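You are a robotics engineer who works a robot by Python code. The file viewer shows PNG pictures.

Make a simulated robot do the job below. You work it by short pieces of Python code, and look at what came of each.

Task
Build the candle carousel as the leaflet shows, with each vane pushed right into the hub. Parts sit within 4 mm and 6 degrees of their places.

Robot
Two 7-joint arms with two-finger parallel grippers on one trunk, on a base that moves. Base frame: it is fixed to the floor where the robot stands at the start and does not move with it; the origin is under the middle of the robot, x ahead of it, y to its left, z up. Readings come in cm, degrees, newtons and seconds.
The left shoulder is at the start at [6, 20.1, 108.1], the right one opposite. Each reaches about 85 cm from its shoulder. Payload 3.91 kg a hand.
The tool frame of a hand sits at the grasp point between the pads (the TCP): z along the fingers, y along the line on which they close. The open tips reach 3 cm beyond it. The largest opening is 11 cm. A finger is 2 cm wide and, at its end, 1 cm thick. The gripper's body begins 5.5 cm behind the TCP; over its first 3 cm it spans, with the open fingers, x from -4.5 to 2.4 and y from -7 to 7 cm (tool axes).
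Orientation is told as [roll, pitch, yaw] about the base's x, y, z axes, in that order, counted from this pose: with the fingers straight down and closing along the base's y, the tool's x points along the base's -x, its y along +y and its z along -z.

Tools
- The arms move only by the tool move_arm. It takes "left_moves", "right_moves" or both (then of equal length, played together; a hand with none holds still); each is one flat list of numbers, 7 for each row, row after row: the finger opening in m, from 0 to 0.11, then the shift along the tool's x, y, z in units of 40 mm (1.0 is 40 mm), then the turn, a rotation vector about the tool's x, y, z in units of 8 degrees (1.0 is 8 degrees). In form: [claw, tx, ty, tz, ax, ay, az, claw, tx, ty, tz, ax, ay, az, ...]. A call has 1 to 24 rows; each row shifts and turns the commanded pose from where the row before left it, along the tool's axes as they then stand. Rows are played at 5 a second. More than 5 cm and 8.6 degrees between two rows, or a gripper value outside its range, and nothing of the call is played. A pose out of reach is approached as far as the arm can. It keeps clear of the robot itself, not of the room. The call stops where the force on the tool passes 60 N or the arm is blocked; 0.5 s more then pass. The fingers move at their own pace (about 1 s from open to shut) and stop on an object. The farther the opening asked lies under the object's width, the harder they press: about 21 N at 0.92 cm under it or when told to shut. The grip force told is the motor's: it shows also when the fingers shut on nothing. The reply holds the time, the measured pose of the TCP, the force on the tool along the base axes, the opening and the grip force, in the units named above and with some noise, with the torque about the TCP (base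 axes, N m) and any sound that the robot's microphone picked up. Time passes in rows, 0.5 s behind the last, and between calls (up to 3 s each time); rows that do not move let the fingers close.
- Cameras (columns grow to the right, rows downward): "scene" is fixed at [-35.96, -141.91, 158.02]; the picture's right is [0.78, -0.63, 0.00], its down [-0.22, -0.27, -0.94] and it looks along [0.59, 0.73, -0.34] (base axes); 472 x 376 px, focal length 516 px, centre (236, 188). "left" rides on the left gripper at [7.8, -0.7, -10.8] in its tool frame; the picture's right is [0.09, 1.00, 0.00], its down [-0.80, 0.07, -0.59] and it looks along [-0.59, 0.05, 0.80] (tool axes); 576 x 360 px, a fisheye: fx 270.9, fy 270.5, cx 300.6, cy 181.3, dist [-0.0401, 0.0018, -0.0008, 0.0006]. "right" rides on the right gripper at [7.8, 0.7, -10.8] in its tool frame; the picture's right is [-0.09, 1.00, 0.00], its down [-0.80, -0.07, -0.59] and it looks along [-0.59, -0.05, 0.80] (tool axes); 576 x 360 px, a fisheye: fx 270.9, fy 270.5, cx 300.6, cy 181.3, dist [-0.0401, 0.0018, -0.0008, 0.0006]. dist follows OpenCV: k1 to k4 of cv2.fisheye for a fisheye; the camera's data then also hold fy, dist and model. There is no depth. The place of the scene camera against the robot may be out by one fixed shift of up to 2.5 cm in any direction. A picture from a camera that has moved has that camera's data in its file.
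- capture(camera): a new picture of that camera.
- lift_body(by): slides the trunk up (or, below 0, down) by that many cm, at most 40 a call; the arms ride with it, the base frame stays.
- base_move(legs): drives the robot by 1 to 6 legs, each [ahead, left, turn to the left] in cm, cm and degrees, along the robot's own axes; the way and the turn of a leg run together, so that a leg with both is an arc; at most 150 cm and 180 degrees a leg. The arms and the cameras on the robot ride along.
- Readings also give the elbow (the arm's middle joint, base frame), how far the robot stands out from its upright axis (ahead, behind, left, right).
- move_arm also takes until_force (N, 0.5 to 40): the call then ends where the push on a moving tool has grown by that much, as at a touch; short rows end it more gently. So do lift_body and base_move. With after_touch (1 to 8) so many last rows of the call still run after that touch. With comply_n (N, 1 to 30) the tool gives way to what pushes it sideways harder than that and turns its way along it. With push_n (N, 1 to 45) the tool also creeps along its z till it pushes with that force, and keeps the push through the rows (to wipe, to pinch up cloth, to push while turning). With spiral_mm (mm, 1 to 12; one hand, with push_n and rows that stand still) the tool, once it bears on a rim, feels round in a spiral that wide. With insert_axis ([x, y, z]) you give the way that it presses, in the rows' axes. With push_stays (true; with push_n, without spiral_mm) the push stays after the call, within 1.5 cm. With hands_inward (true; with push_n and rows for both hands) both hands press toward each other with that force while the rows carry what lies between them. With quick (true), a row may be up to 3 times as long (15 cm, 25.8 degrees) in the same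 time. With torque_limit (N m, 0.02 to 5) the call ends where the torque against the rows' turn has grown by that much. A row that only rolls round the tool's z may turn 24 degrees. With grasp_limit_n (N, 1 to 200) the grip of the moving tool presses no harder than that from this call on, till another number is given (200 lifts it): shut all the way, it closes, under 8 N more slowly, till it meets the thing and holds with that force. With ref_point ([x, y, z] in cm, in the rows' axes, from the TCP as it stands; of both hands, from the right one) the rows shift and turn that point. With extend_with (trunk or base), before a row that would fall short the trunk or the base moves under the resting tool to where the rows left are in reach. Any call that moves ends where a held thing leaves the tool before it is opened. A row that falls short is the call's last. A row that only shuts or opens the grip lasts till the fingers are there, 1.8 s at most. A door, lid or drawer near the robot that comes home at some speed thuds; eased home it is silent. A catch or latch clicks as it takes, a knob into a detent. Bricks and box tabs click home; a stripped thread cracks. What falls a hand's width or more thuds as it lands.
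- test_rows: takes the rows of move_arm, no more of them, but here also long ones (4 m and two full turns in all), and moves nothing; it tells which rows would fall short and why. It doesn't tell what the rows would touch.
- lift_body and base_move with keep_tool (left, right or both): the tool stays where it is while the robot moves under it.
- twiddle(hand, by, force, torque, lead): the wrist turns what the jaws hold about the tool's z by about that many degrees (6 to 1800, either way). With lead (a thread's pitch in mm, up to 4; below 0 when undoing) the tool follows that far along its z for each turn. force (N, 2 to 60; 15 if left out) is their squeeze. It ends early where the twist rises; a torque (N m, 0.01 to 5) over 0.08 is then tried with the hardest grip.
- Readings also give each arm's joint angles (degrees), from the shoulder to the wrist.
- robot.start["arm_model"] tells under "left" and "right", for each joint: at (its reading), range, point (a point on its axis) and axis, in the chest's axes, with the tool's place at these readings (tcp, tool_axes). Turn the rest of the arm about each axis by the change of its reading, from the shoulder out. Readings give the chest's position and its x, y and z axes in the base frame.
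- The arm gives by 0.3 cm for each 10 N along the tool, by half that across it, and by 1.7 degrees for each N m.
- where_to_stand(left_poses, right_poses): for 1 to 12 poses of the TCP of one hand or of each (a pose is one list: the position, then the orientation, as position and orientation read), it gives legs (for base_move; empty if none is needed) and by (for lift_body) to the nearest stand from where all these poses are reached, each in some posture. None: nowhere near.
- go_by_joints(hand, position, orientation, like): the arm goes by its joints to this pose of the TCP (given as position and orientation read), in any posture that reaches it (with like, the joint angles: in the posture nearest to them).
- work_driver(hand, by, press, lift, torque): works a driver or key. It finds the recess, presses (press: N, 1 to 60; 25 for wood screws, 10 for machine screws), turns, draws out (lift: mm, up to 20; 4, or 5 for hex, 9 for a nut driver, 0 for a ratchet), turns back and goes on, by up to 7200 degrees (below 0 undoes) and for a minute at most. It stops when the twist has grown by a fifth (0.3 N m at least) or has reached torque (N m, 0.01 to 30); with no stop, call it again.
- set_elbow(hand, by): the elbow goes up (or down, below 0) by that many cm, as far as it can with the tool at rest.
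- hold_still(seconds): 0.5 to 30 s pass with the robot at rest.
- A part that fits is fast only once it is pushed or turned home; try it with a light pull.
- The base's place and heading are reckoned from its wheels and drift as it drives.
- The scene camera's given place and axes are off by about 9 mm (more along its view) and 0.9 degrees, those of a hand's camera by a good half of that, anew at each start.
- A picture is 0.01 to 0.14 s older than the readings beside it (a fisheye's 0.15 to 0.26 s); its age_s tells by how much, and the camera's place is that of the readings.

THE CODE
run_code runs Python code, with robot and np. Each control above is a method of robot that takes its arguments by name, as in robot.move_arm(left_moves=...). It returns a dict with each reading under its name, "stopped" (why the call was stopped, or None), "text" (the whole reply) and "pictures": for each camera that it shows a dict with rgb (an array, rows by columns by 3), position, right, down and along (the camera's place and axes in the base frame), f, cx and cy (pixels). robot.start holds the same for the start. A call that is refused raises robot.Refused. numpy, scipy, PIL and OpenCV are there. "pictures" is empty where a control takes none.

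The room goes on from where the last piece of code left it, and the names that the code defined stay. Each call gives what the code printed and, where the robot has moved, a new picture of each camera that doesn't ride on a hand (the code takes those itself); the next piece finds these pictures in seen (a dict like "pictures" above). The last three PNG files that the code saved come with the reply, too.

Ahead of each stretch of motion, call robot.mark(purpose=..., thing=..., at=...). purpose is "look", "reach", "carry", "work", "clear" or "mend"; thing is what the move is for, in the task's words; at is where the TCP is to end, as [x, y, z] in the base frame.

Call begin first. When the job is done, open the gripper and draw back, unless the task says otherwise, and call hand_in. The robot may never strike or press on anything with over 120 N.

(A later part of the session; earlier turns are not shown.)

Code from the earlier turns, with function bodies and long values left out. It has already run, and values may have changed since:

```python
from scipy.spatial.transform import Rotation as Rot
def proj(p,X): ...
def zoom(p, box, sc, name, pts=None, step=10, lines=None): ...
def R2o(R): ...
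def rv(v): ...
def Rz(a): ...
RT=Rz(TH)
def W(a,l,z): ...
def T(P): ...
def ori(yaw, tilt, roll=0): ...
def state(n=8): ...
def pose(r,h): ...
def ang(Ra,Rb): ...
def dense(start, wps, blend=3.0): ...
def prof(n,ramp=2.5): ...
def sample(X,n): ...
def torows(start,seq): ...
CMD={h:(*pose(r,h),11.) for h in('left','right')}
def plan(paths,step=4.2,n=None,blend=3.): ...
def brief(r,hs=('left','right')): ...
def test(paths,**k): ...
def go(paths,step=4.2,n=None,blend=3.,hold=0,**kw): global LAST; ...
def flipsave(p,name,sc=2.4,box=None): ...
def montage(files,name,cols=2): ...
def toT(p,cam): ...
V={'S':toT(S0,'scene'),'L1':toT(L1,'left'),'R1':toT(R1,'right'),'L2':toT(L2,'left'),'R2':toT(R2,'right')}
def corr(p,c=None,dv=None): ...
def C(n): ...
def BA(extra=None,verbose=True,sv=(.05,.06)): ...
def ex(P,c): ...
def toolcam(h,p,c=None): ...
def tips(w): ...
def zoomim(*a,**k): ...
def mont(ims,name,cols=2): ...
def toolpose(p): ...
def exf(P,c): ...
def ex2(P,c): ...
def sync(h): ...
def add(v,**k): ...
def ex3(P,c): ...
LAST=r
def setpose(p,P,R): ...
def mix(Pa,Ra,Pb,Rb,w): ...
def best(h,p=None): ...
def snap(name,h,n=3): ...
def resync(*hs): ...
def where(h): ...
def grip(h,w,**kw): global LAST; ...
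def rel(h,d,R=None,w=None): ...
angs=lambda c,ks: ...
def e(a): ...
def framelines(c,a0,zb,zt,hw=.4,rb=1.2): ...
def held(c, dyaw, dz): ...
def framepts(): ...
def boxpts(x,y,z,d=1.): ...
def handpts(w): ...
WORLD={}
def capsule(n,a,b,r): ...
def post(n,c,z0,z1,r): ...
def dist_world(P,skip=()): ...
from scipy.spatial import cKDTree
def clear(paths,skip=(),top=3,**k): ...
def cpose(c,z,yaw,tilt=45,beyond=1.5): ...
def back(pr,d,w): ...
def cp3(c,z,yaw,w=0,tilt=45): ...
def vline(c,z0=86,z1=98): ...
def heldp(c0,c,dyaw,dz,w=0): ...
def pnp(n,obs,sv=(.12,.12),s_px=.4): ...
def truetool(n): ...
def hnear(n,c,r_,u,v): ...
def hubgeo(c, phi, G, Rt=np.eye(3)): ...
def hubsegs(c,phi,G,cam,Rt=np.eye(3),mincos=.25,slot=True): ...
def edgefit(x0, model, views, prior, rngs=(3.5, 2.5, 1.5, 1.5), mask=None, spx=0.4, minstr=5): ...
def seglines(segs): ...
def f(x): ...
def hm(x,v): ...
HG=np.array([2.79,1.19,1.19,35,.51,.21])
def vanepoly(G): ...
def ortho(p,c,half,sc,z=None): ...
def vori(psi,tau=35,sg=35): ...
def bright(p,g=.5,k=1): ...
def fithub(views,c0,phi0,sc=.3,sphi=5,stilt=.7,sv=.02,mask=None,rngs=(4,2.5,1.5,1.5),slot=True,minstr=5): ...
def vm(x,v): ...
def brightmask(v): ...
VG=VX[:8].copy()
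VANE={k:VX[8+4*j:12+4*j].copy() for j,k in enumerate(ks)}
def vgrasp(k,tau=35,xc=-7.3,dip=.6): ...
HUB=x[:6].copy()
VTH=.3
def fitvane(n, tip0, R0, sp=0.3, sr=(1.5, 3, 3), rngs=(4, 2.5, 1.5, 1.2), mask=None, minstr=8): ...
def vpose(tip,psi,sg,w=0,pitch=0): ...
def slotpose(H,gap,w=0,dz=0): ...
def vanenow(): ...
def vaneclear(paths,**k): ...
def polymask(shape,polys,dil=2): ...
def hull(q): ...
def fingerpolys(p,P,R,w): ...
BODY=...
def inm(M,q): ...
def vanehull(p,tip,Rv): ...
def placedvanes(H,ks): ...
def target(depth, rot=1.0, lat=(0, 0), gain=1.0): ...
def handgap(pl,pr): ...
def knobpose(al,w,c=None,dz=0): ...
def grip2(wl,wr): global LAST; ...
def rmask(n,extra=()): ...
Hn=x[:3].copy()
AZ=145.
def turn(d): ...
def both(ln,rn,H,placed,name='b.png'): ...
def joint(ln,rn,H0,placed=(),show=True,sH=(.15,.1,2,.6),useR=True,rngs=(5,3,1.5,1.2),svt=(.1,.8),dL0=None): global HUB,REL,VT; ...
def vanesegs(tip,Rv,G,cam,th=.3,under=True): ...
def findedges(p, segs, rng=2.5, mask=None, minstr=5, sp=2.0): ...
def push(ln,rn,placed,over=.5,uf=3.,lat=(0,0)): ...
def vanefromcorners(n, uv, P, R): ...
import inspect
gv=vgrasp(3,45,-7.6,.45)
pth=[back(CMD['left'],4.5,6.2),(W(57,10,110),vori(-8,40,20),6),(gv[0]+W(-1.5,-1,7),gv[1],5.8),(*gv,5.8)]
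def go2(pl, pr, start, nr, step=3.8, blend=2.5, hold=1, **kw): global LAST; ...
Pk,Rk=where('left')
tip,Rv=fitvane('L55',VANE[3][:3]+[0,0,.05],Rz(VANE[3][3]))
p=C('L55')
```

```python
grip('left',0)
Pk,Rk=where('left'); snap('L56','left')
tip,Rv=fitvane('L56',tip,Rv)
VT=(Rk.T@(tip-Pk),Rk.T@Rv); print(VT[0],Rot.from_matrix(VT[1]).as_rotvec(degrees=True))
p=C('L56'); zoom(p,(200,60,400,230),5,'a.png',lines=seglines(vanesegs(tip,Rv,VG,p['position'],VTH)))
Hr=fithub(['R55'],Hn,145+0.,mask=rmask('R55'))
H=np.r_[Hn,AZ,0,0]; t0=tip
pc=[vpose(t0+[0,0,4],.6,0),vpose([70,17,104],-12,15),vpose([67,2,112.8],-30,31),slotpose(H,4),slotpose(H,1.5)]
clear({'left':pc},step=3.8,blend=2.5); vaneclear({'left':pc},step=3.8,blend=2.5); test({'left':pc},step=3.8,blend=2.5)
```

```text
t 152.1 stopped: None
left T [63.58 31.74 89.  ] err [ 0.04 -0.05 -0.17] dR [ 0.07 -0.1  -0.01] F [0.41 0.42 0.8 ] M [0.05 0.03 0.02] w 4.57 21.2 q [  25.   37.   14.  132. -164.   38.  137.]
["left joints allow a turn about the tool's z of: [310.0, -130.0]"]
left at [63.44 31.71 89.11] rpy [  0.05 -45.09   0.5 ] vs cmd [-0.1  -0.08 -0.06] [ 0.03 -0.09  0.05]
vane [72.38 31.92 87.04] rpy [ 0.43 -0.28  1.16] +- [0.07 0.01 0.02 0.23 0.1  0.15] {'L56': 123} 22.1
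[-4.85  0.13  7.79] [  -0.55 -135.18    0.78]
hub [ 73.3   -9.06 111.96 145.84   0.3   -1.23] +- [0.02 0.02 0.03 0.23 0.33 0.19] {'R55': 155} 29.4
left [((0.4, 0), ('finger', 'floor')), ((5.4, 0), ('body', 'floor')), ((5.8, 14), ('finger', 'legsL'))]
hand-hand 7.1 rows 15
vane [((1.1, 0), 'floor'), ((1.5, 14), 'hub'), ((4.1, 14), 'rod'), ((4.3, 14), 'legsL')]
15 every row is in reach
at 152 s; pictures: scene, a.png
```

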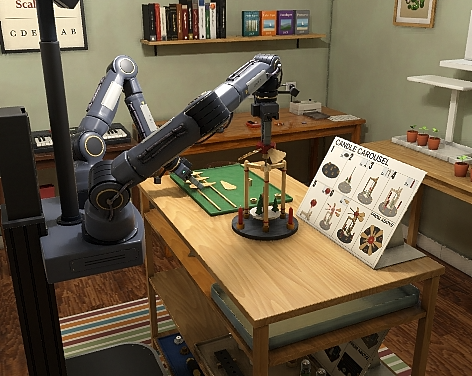

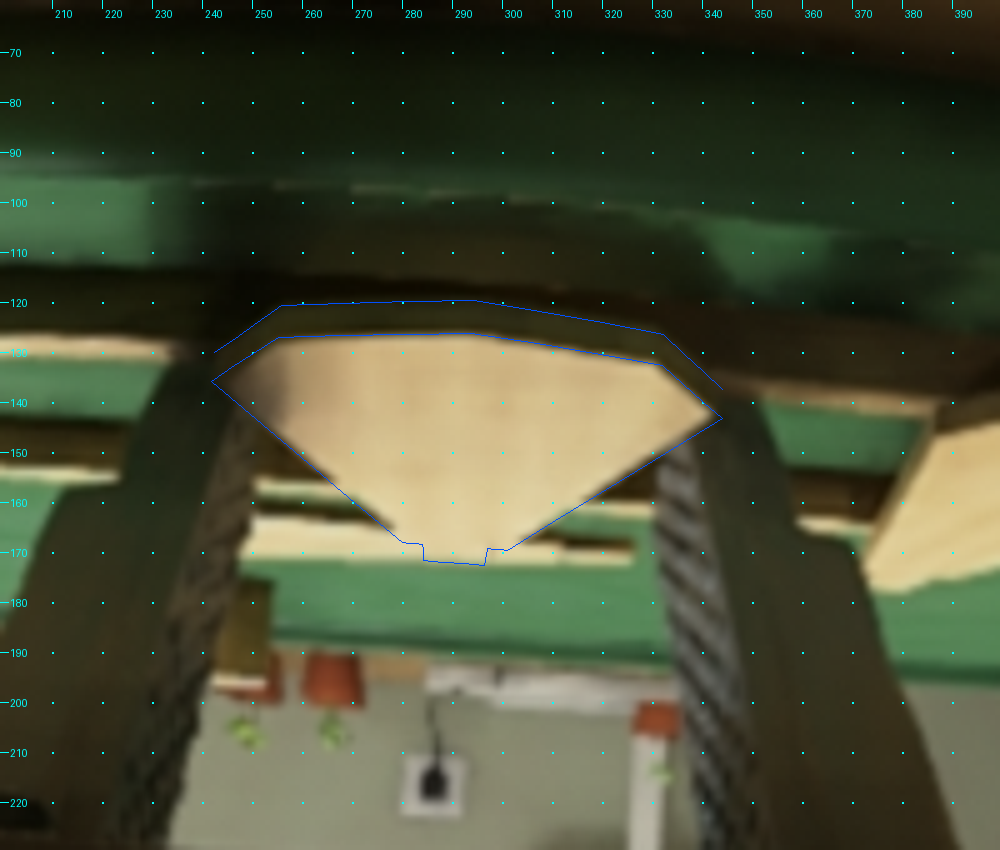

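```python
VT=(VT[0]+VT[1]@np.array([.15,0,0]),VT[1])
H=np.r_[73.28,-9.06,111.93,145.5,0,0]; t0=Pk+Rk@VT[0]
pc=[vpose(t0+[0,0,4],1.,0),vpose([70,17,104],-12,15),vpose([67,2,112.8],-30,31),slotpose(H,4),slotpose(H,1.4)]
robot.mark(purpose='carry',thing='vane 3',at=[float(x) for x in pc[-1][0]])
r=go({'left':pc},step=3.6,blend=2.5,hold=1)
snap('L57','left'); snap('R57','right'); where('left')
joint('L57','R57',H,[1,2],svt=(.15,.8))
```

```text
t 156.2 stopped: None
left T [ 63.06  -0.66 113.5 ] err [ 0.04 -0.1  -0.16] dR [ 0.14 -0.03 -0.03] F [ 0.69 -0.65  1.  ] M [-0.01 -0.    0.03] w 4.57 20.4 q [  8.  30.  48. 107. -20.  18.  21.]
["left joints allow a turn about the tool's z of: [230.0, -210.0]"]
left at [ 62.99  -0.65 113.57] rpy [-45.15 -35.42  -5.15] vs cmd [-0.03 -0.1  -0.09] [ 0.1  -0.05 -0.11]
hub [ 73.33  -9.07 111.92 145.8    0.75  -1.05] | tip in slot frame (in, left, up) [-1.55  0.17 -0.35] roll/pitch/yaw [-0.79  0.71  0.92] | dVT [-0.05 -0.03 -0.06  0.28  0.15  1.02] dL [-0.06  0.05 -0.21 -0.02 -0.07  0.02] {'L57': 212, 'R57': 139} 50.0
at 156 s; pictures: scene, a.png
```

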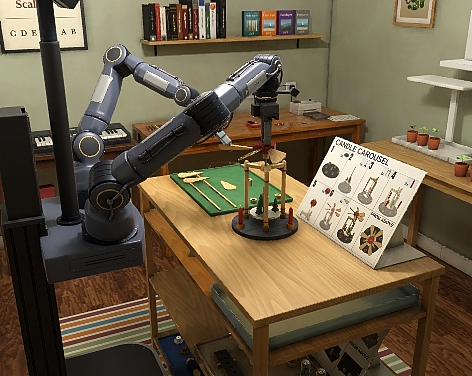

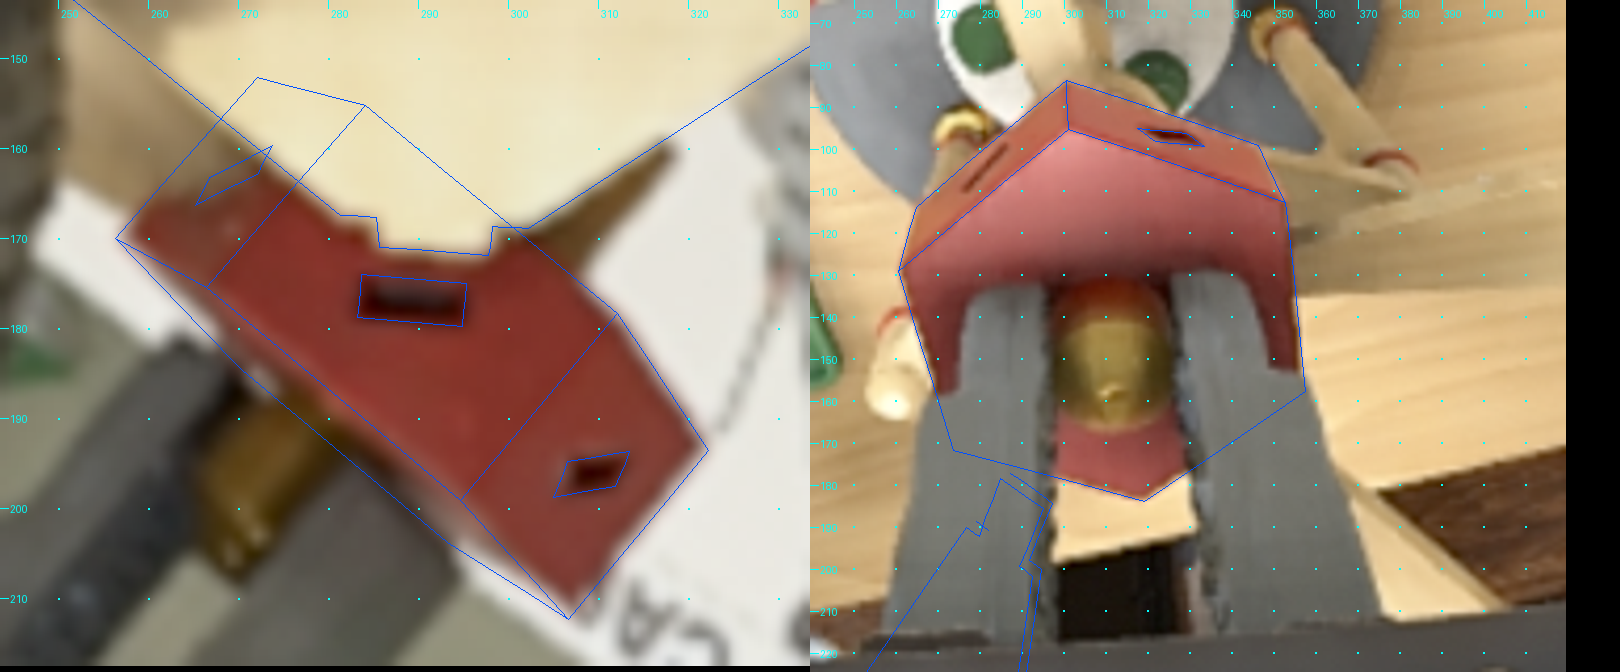

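```python
tg=target(-.45)
robot.mark(purpose='carry',thing='vane 3',at=[float(x) for x in tg[0]])
r=go({'left':[tg]},n=3,hold=1)
snap('L58','left'); snap('R58','right'); where('left')
joint('L58','R58',np.r_[HUB[:4],0,0],[1,2],dL0=REL['dL'])
```

```text
t 157.2 stopped: None
left T [ 64.12  -1.16 113.82] err [ 0.17 -0.08 -0.08] dR [-0.    0.13  0.33] F [-0.82 -0.01 -1.1 ] M [ 0.    0.03 -0.01] w 4.57 20.9 q [  7.  31.  47. 105. -20.  18.  21.]
["left joints allow a turn about the tool's z of: [230.0, -210.0]"]
left at [ 63.99  -1.17 113.84] rpy [-45.08 -36.55  -5.21] vs cmd [ 0.04 -0.09 -0.06] [0.02 0.18 0.24]
hub [ 73.32  -9.08 111.96 145.28   0.58  -1.25] | tip in slot frame (in, left, up) [-0.62  0.08  0.12] roll/pitch/yaw [-0.16 -0.17  1.17] | dVT [-0.04 -0.02  0.01  0.04  0.03  0.17] dL [-0.2   0.17 -0.15 -0.04 -0.04  0.09] {'L58': 212, 'R58': 140} 49.5
at 157 s; pictures: scene, a.png
```

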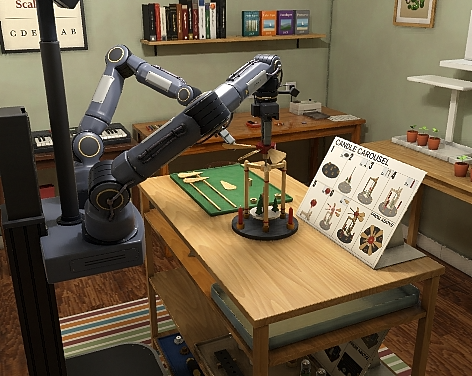

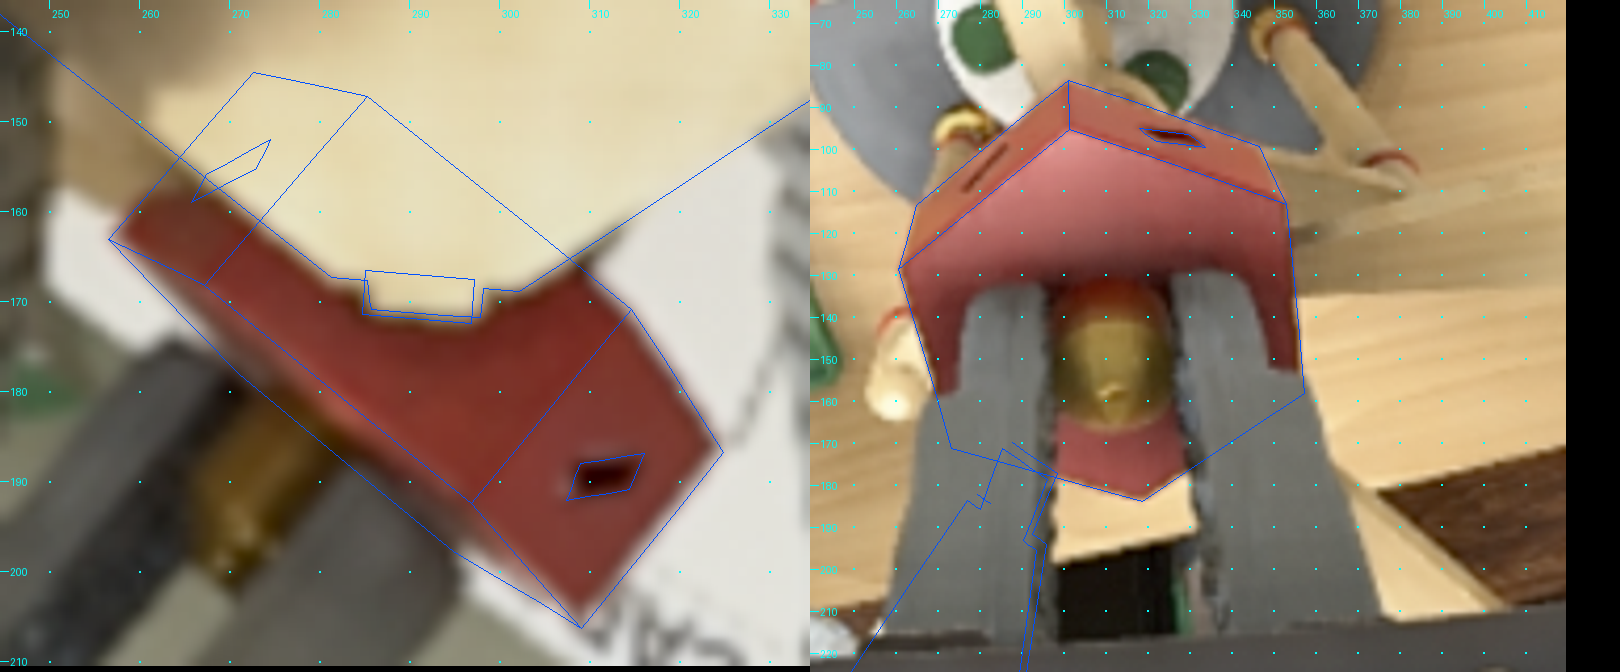

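```python
robot.mark(purpose='work',thing='vane 3 into the hub',at=[float(x) for x in target(1.4,rot=0)[0]])
HUB[4:]=0
push('L59','R59',[1,2],over=.35,uf=2.5)
```

```text
t 159.4 stopped: stopped in row 8 (left hand): the force on the tool changed by as much as was asked; the commanded pose now lies on the row's line, as far along as the tool got
left T [ 65.57  -2.3  113.82] err [-0.26  0.24 -0.06] dR [0.09 0.22 0.19] F [ 0.69  0.9  -0.2 ] M [0.01 0.08 0.03] w 4.52 20.1 q [  4.  34.  45. 101. -21.  19.  21.]
["left joints allow a turn about the tool's z of: [230.0, -210.0]", "stopped in row 8 (left hand): the force on the tool changed by as much as was asked; the commanded pose now lies on the row's line, as far along as the tool got"]
depth by travel 1.2446771542662192 right F [-0.13 -1.48  0.  ]
hub [ 73.31  -9.12 112.01 145.61  -0.29  -1.29] | tip in slot frame (in, left, up) [ 1.49  0.03 -0.02] roll/pitch/yaw [0.42 0.61 1.15] | dVT [-0.04  0.01 -0.02 -0.23  0.01 -0.07] dL [ 0.02 -0.04 -0.17  0.04 -0.07  0.04] {'L59': 170, 'R59': 147} 46.4
at 159 s; pictures: scene, a.png, b.png
```

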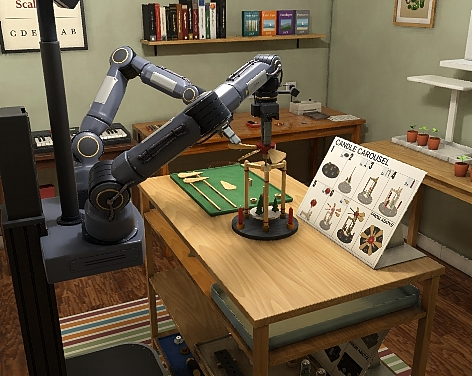

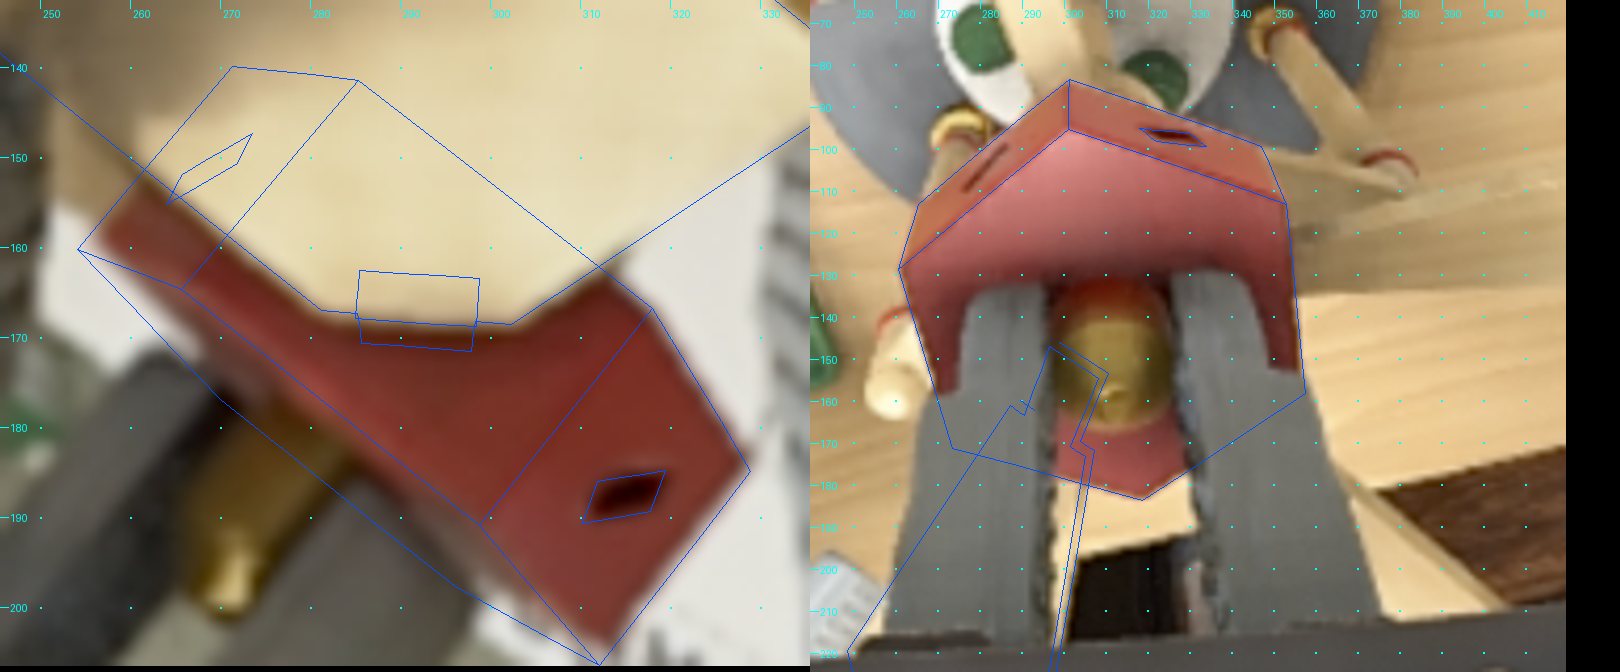

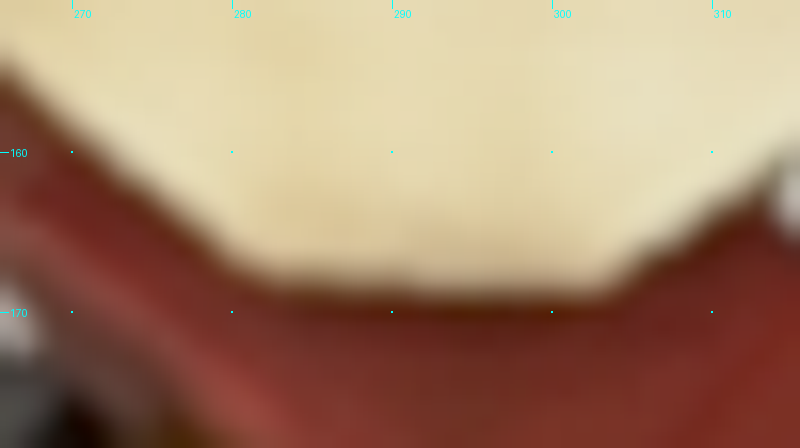

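```python
print(WORLD.keys() if isinstance(WORLD,dict) else WORLD); print(VG,HG)
VT45=VT
def vtfor(tau,xc,dip):
    R=ori(0,tau); P=RT@np.array([xc,0,-dip])-R@np.array([.93,0,2.98]); R=RT.T@R; P=T(P)
    return (R.T@(-P),R.T)
H=np.r_[73.3,-9.08,111.95,145.5,0,0]
for tau,xc,dip in((45,-7.6,.5),(30,-8.6,.2),(20,-8.8,.2)):
    VT=vtfor(tau,xc,dip); pin=slotpose(H,-1.4,4.6); po=(pin[0],pin[1],6.2); pb=back(pin,4.5,6.2)
    print('tau',tau,[(al,round(min(handgap(p_,knobpose(al,1.8)) for p_ in(pin,po,pb)),1)) for al in(49,109,169,210,270,289,330,349)])
    Pl=vanepoly(VG); Pl=np.vstack([Pl*(1-t)+np.roll(Pl,1,0)*t for t in np.arange(0,1,.1)]); Pl=np.vstack([Pl*[1,s,1] for s in(1,.5,0)])
    for k in(-1,1):
        tp,Rp=placedvanes(H,[k])[0]; X=tp+Pl@Rp.T
        print('  neighbour',k,[round(cKDTree(T(np.vstack(handpts(p_[2]))@p_[1].T+p_[0])).query(X)[0].min(),1) for p_ in(pin,po,pb)])
VT=VT45
```

```text
dict_keys(['legsR', 'armsR', 'legsL', 'armsL', 'legsF', 'armsF', 'rod', 'trees', 'cN', 'cR', 'cL', 'h1', 'h2', 'h3', 'stand', 'k1', 'k2', 'k3', 'hub'])
[ 1.4   0.5   0.81  9.07  2.53 10.48  1.69 10.9 ] [ 2.79  1.19  1.19 35.    0.51  0.21]
tau 45 [(49, np.float64(4.0)), (109, np.float64(3.9)), (169, np.float64(2.4)), (210, np.float64(3.7)), (270, np.float64(2.8)), (289, np.float64(4.2)), (330, np.float64(6.3)), (349, np.float64(4.4))]
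  neighbour -1 [np.float64(4.2), np.float64(3.9), np.float64(4.5)]
  neighbour 1 [np.float64(5.4), np.float64(5.3), np.float64(9.8)]
tau 30 [(49, np.float64(2.4)), (109, np.float64(1.8)), (169, np.float64(1.7)), (210, np.float64(2.1)), (270, np.float64(1.1)), (289, np.float64(3.1)), (330, np.float64(4.7)), (349, np.float64(2.7))]
  neighbour -1 [np.float64(4.0), np.float64(3.7), np.float64(4.1)]
  neighbour 1 [np.float64(5.9), np.float64(5.8), np.float64(10.3)]
tau 20 [(49, np.float64(0.9)), (109, np.float64(0.2)), (169, np.float64(1.7)), (210, np.float64(0.6)), (270, np.float64(0.5)), (289, np.float64(1.8)), (330, np.float64(3.2)), (349, np.float64(1.4))]
  neighbour -1 [np.float64(3.4), np.float64(3.2), np.float64(3.5)]
  neighbour 1 [np.float64(5.7), np.float64(5.7), np.float64(9.9)]
at 159 s; pictures: none, as the robot has not moved
```

```python
def go3(pl,Rseq,step=3.8,blend=2.5,hold=1,dry=False,**kw):
    global LAST
    L=list(plan({'left':pl},step,None,blend)[0]['left']); R_=list(Rseq); N=max(len(L),len(R_))
    if N>len(L): L=list(plan({'left':pl},step,N,blend)[0]['left'])
    N+=hold; L+=[L[-1]]*(N-len(L)); R_+=[R_[-1]]*(N-len(R_)); seq={'left':L,'right':R_}
    rows={h:torows(CMD[h],seq[h]) for h in seq}
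    for h in rows: rows[h][:,1:][np.abs(rows[h][:,1:])<1e-6]=0
    if dry:
        print(N,np.abs(rows['right'][:,1:]).max(0),min(handgap(a,b) for a,b in zip(L,R_))); print(robot.test_rows(**{h+'_moves':[float(x) for x in rows[h][:24].ravel()] for h in rows})['text']); return
    for i in range(0,N,24):
        r=robot.move_arm(**{h+'_moves':[float(x) for x in rows[h][i:i+24].ravel()] for h in rows},**kw); LAST=r
        for h in rows: CMD[h]=seq[h][min(i+24,N)-1]
        if r['stopped']: break
    brief(r,list(rows))
    if r['stopped']:
        for h in rows: CMD[h]=(*pose(r,h),CMD[h][2])
    return r
robot.mark(purpose='clear',thing='vane 3',at=[float(x) for x in CMD['left'][0]])
r=go({'left':[rel('left',[0,0,0],w=6.2)]},n=1,hold=1)
snap('L60','left'); where('left')
p=C('L60'); q=proj(p,REL['sc']); zoom(bright(p,.7),(q[0]-80,q[1]-70,q[0]+80,q[1]+50),6,'a.png')
gv=vgrasp(4,45,-7.6,.45)
pth=[back(CMD['left'],4.5,6.2),(W(57,12,110),vori(-8,40,20),6),(gv[0]+W(-1.5,-1,7),gv[1],5.8),(*gv,5.8)]
P0,R0,_=CMD['right']; up=np.array([0,0,.4])
Rs_=[(P0,R0,0.)]*2+[(P0,R0,3.2)]*3+[(P0+up,R0,3.2)]+[(P0+up,R0@Rz(199*s),3.2) for s in prof(13)]+[(P0,R0@Rz(199),3.2)]
print(R2o(RT.T@Rs_[-1][1]))
go3(pth,Rs_,dry=True)
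```

```text
t 160.3 stopped: None
left T [ 65.53  -2.32 113.8 ] err [-0.04 -0.02 -0.02] dR [-0.18 -0.18 -0.42] F [0.69 0.9  0.4 ] M [0.02 0.03 0.04] w 6.24 0.1 q [  4.  34.  45. 101. -21.  19.  21.]
["left joints allow a turn about the tool's z of: [230.0, -210.0]"]
left at [ 65.44  -2.36 113.88] rpy [-45.16 -36.66  -5.6 ] vs cmd [-0.12 -0.06  0.06] [-0.14 -0.14 -0.39]
[  0.21  -0.25 -29.93]
21 [0.   0.   0.1  0.   0.   2.28] 4.812246132083081
every row is in reach
at 160 s; pictures: scene, a.png
```

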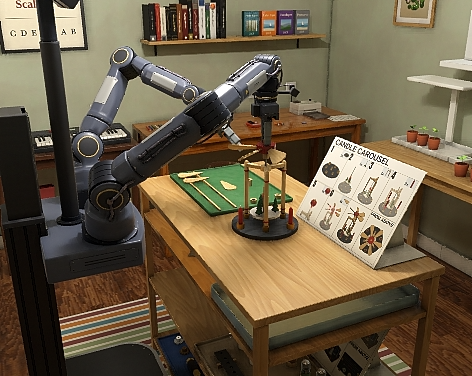

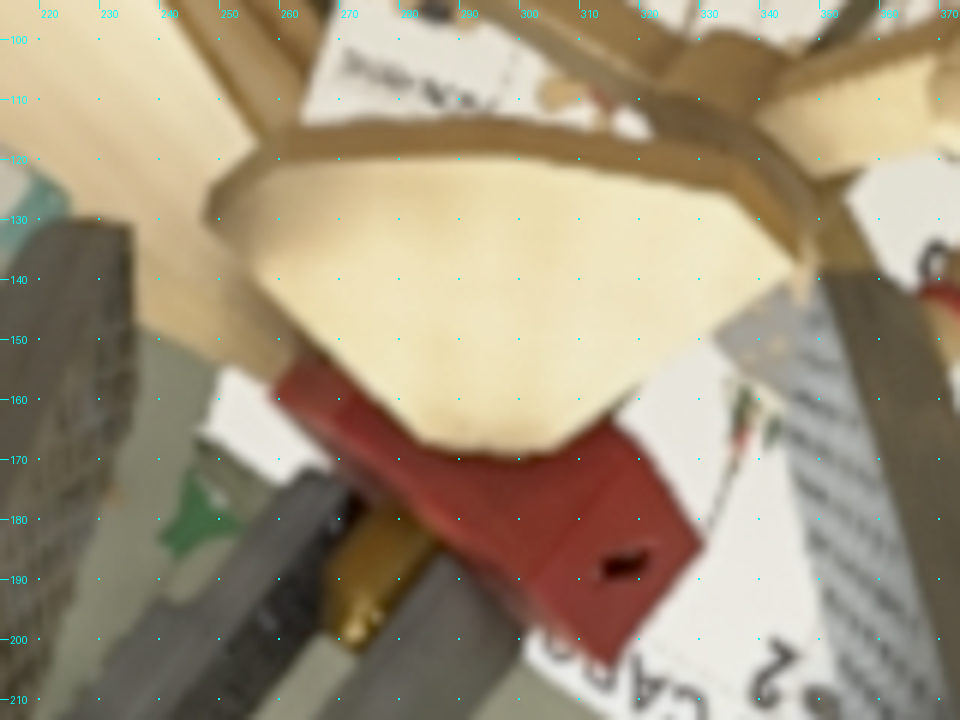

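```python
robot.mark(purpose='reach',thing='vane 4 (left hand), hub knob (right hand)',at=[float(x) for x in gv[0]])
r=go3(pth,Rs_)
snap('L61','left'); snap('R61','right'); Pk,Rk=where('left'); where('right')
tip,Rv=fitvane('L61',VANE[4][:3]+[0,0,.05],Rz(VANE[4][3]))
print('in tool',Rk.T@(tip-Pk), 'corner rel vane',Rv.T@(Pk+Rk@np.array([.93,0,2.98])-tip))
p=C('L61'); mont([zoomim(p,(200,60,400,230),4.,lines=seglines(vanesegs(tip,Rv,VG,p['position'],VTH))),zoomim(C('R61'),(130,0,480,230),3)],'a.png')
```

```text
t 164.9 stopped: None
left T [63.63 38.98 89.06] err [ 0.18 -0.03 -0.11] dR [-0.14 -0.1  -0.37] F [ 1.07 -0.55 -0.2 ] M [-0.01 -0.    0.01] w 5.79 0.0 q [  61.   40.   42.  128. -158.   31.  109.]
right T [ 73.27  -9.1  116.52] err [ 0.04 -0.04  0.13] dR [-0.16 -0.66  0.43] F [-0.36 -0.61 -0.1 ] M [0.06 0.02 0.03] w 3.16 0.0 q [  0.  39.  31.  57. -37.  96.  54.]
["left joints allow a turn about the tool's z of: [290.0, -150.0]", "right joints allow a turn about the tool's z of: [130.0, -230.0]"]
left at [63.53 38.99 89.11] rpy [ -0.24 -45.11   0.51] vs cmd [ 0.09 -0.02 -0.06] [-0.17 -0.11 -0.29]
right at [ 73.26  -9.03 116.46] rpy [  0.42  -0.75 -29.54] vs cmd [0.04 0.03 0.07] [-0.07 -0.54  0.39]
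vane [72.4  39.2  86.99] rpy [ 0.28 -0.12  0.6 ] +- [0.04 0.01 0.01 0.13 0.07 0.09] {'L61': 173} 19.5
in tool [-4.76  0.16  7.78] corner rel vane [-7.42 -0.13 -0.63]
at 165 s; pictures: scene
```

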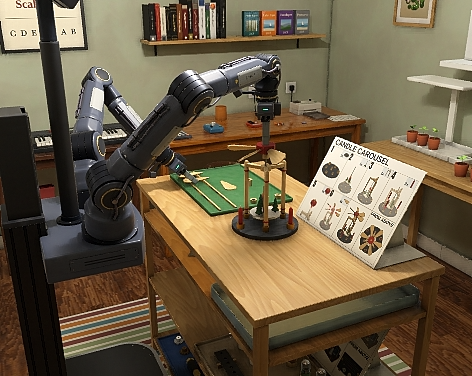

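```python
snap('R62','right')
Hr=fithub(['R62'],Hn,145.5,mask=rmask('R62'))
p=C('L61'); mont([zoomim(p,(200,60,400,230),3.5,lines=seglines(vanesegs(tip,Rv,VG,p['position'],VTH))),zoomim(C('R62'),(130,0,480,230),3.4)],'b.png')
```

```text
hub [ 73.14  -9.09 111.88 145.32   0.83  -0.28] +- [0.02 0.02 0.03 0.2  0.26 0.22] {'R62': 165} 30.6
at 165 s; pictures: none, as the robot has not moved
```

```python
zoom(p,(200,60,400,230),4,'a.png',lines=seglines(vanesegs(tip,Rv,VG,p['position'],VTH))); zoom(C('R62'),(130,0,480,230),4,'b.png')
```

```text
at 165 s; pictures: a.png, b.png
```

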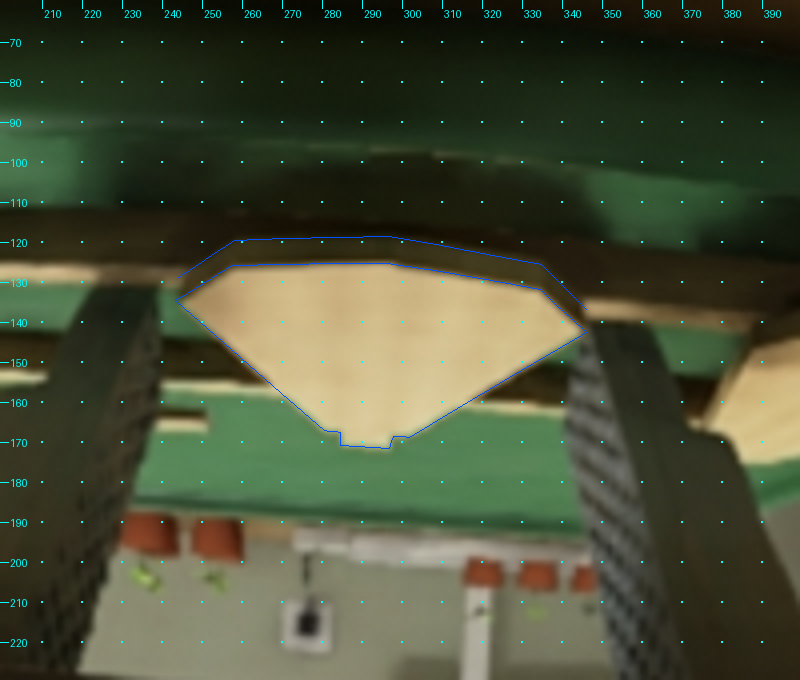

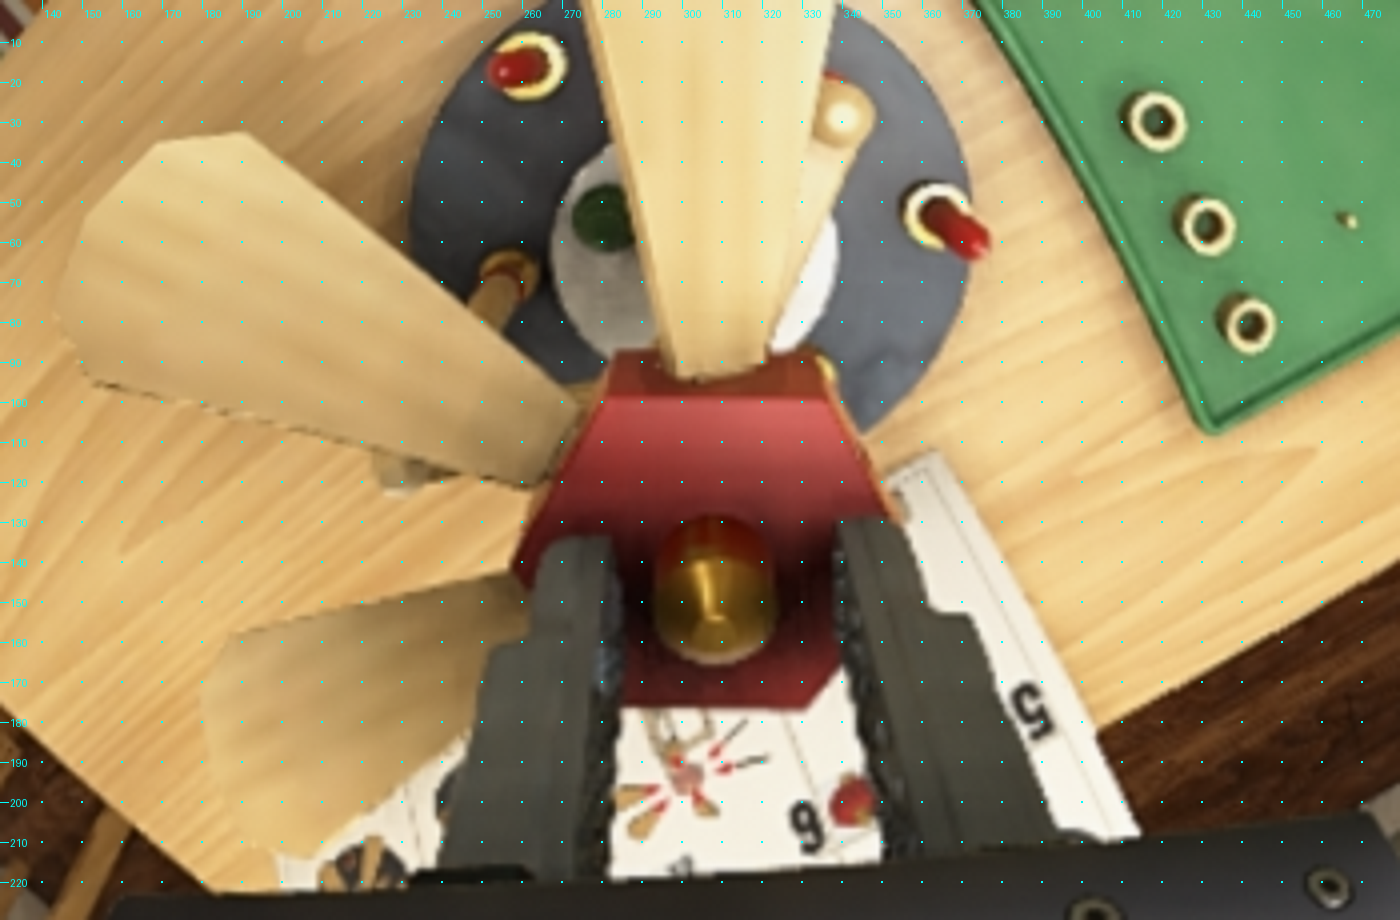

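```python
print(type(Hr),Hr)
snap('R63','right',6)
Hh=np.array(Hr if not isinstance(Hr,tuple) else Hr[0])
def fitplaced(n,H,k,show=False):
    p=C(n); tp,Rp=placedvanes(H,[k])[0]
    own=[BODY[V[n]['cam']]]+fingerpolys(p,*toolpose(V[n]),LAST[V[n]['cam']+'_grip_width'])
    M=polymask(p['rgb'].shape,own+[hull(proj(p,np.vstack(hubgeo(H[:3],H[3],HG,rv([H[4],H[5],0]))[:2])))],1.5)
    def m(x,v): return p,vanesegs(tp+Rp@np.array([x[0],0,0])+Rp@x[4:6]@np.eye(3) if False else tp+Rp@np.r_[x[0],x[4:6]],Rp@rv(x[1:4]),VG,p['position'],VTH)
    x,sd,nn,cst=edgefit(np.zeros(6),m,[n],lambda y:y/np.array([.5,2,2,2,.03,.03]),rngs=(4,2.5,1.5,1.2),mask={n:lambda q,X,key:inm(M,q) or (X-H[:3])@e(H[3]+60*k)<HG[0]-.05},minstr=4)
    print(k,'in by',x[0].round(3),'rpy',x[1:4],'+-',sd[:4],nn,round(cst,1)); return m(x,n)[1]
sg=[]
for k in(0,1,2): sg+=fitplaced('R63',Hh,k)
zoom(bright(C('R63'),.9),(235,70,345,160),12,'a.png')
zoom(C('R63'),(130,0,380,230),5,'b.png',lines=seglines(sg+hubsegs(Hh[:3],Hh[3],HG,C('R63')['position'],rv([Hh[4],Hh[5],0]))))
```

```text
<class 'tuple'> (array([ 73.14,  -9.09, 111.88, 145.32,   0.83,  -0.28,   0.  ,   0.  ,   0.  ,  -0.  ,  -0.  ,  -0.  ]), <function fithub.<locals>.m at 0x7fa169e75bc0>)
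0 in by -0.032 rpy [-1.29 -0.18  0.88] +- [0.07 0.96 1.12 0.76] {'R63': 120} 6.8
1 in by -0.027 rpy [ 1.83 -4.88 -2.33] +- [0.02 0.76 0.32 0.1 ] {'R63': 136} 15.7
2 in by 0.509 rpy [ 2.87 -0.48 -1.2 ] +- [0.07 0.87 0.46 0.23] {'R63': 53} 13.4
at 165 s; pictures: a.png, b.png
```

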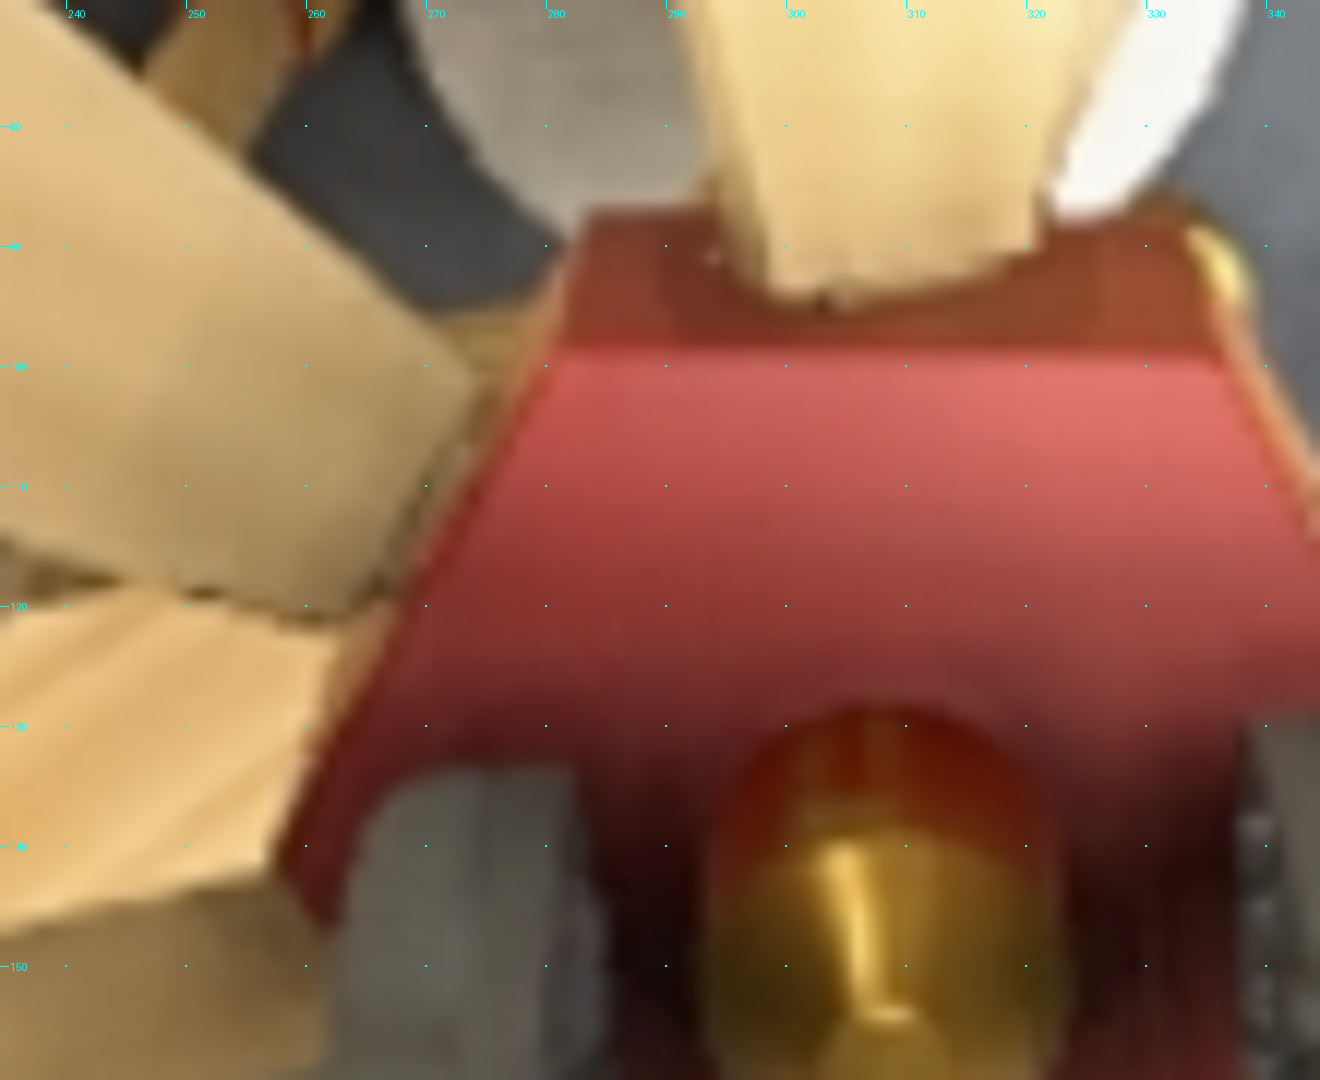

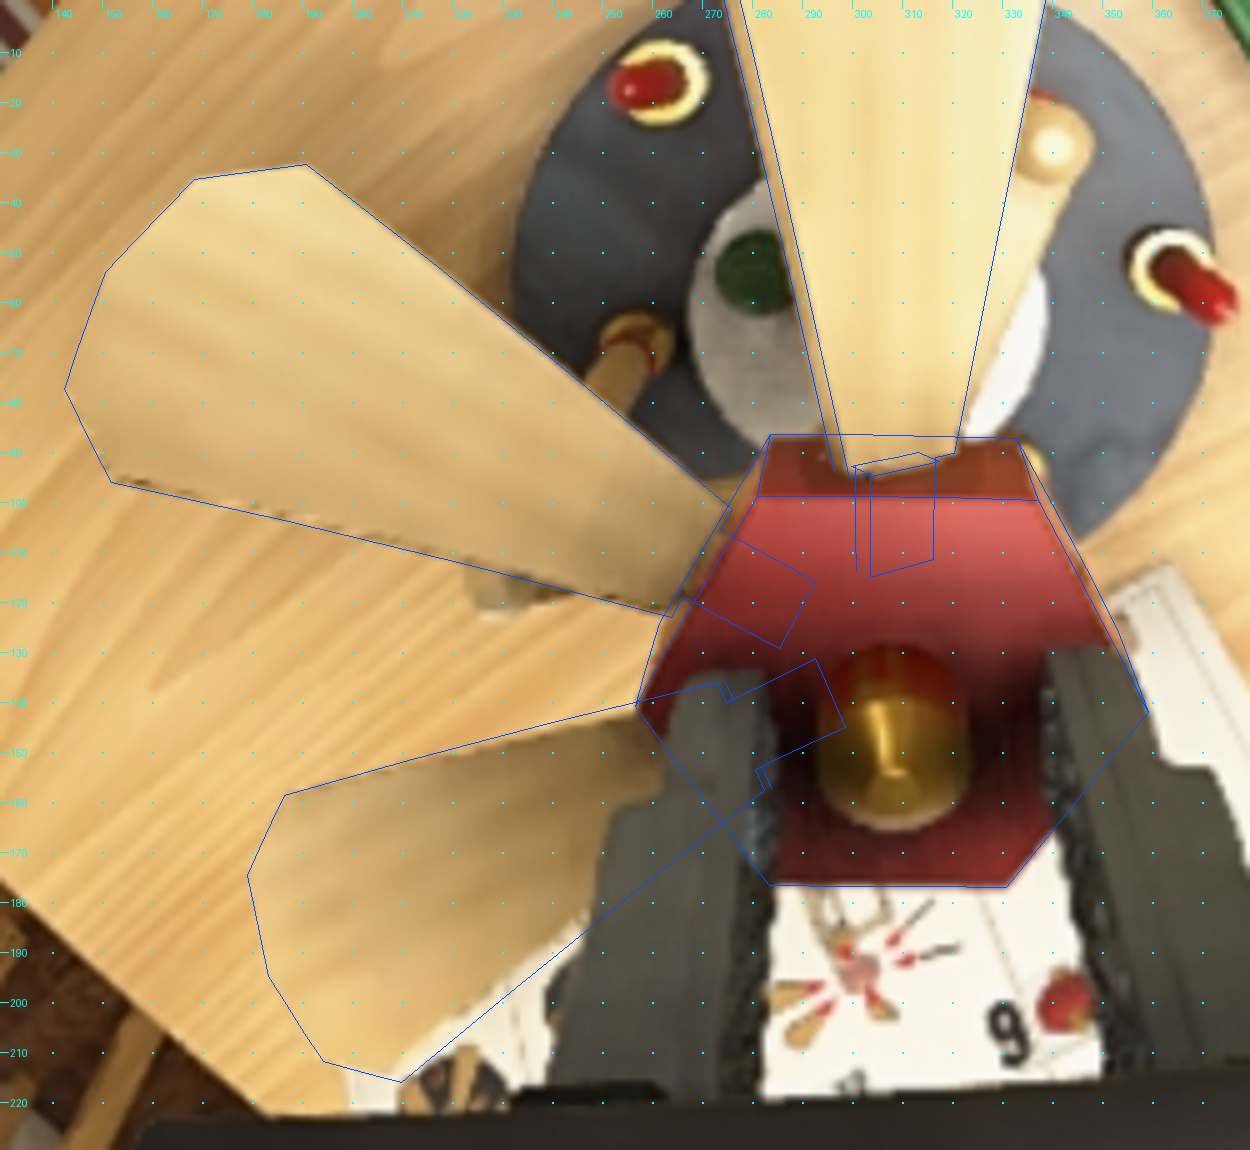

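```python
im=[zoomim(bright(C(n),.8),b,s) for n,b,s in(('L57',(160,40,340,210),4.5),('R57',(300,60,500,200),4.5))]
mont(im,'a.png')
```

```text
at 165 s; pictures: a.png
```

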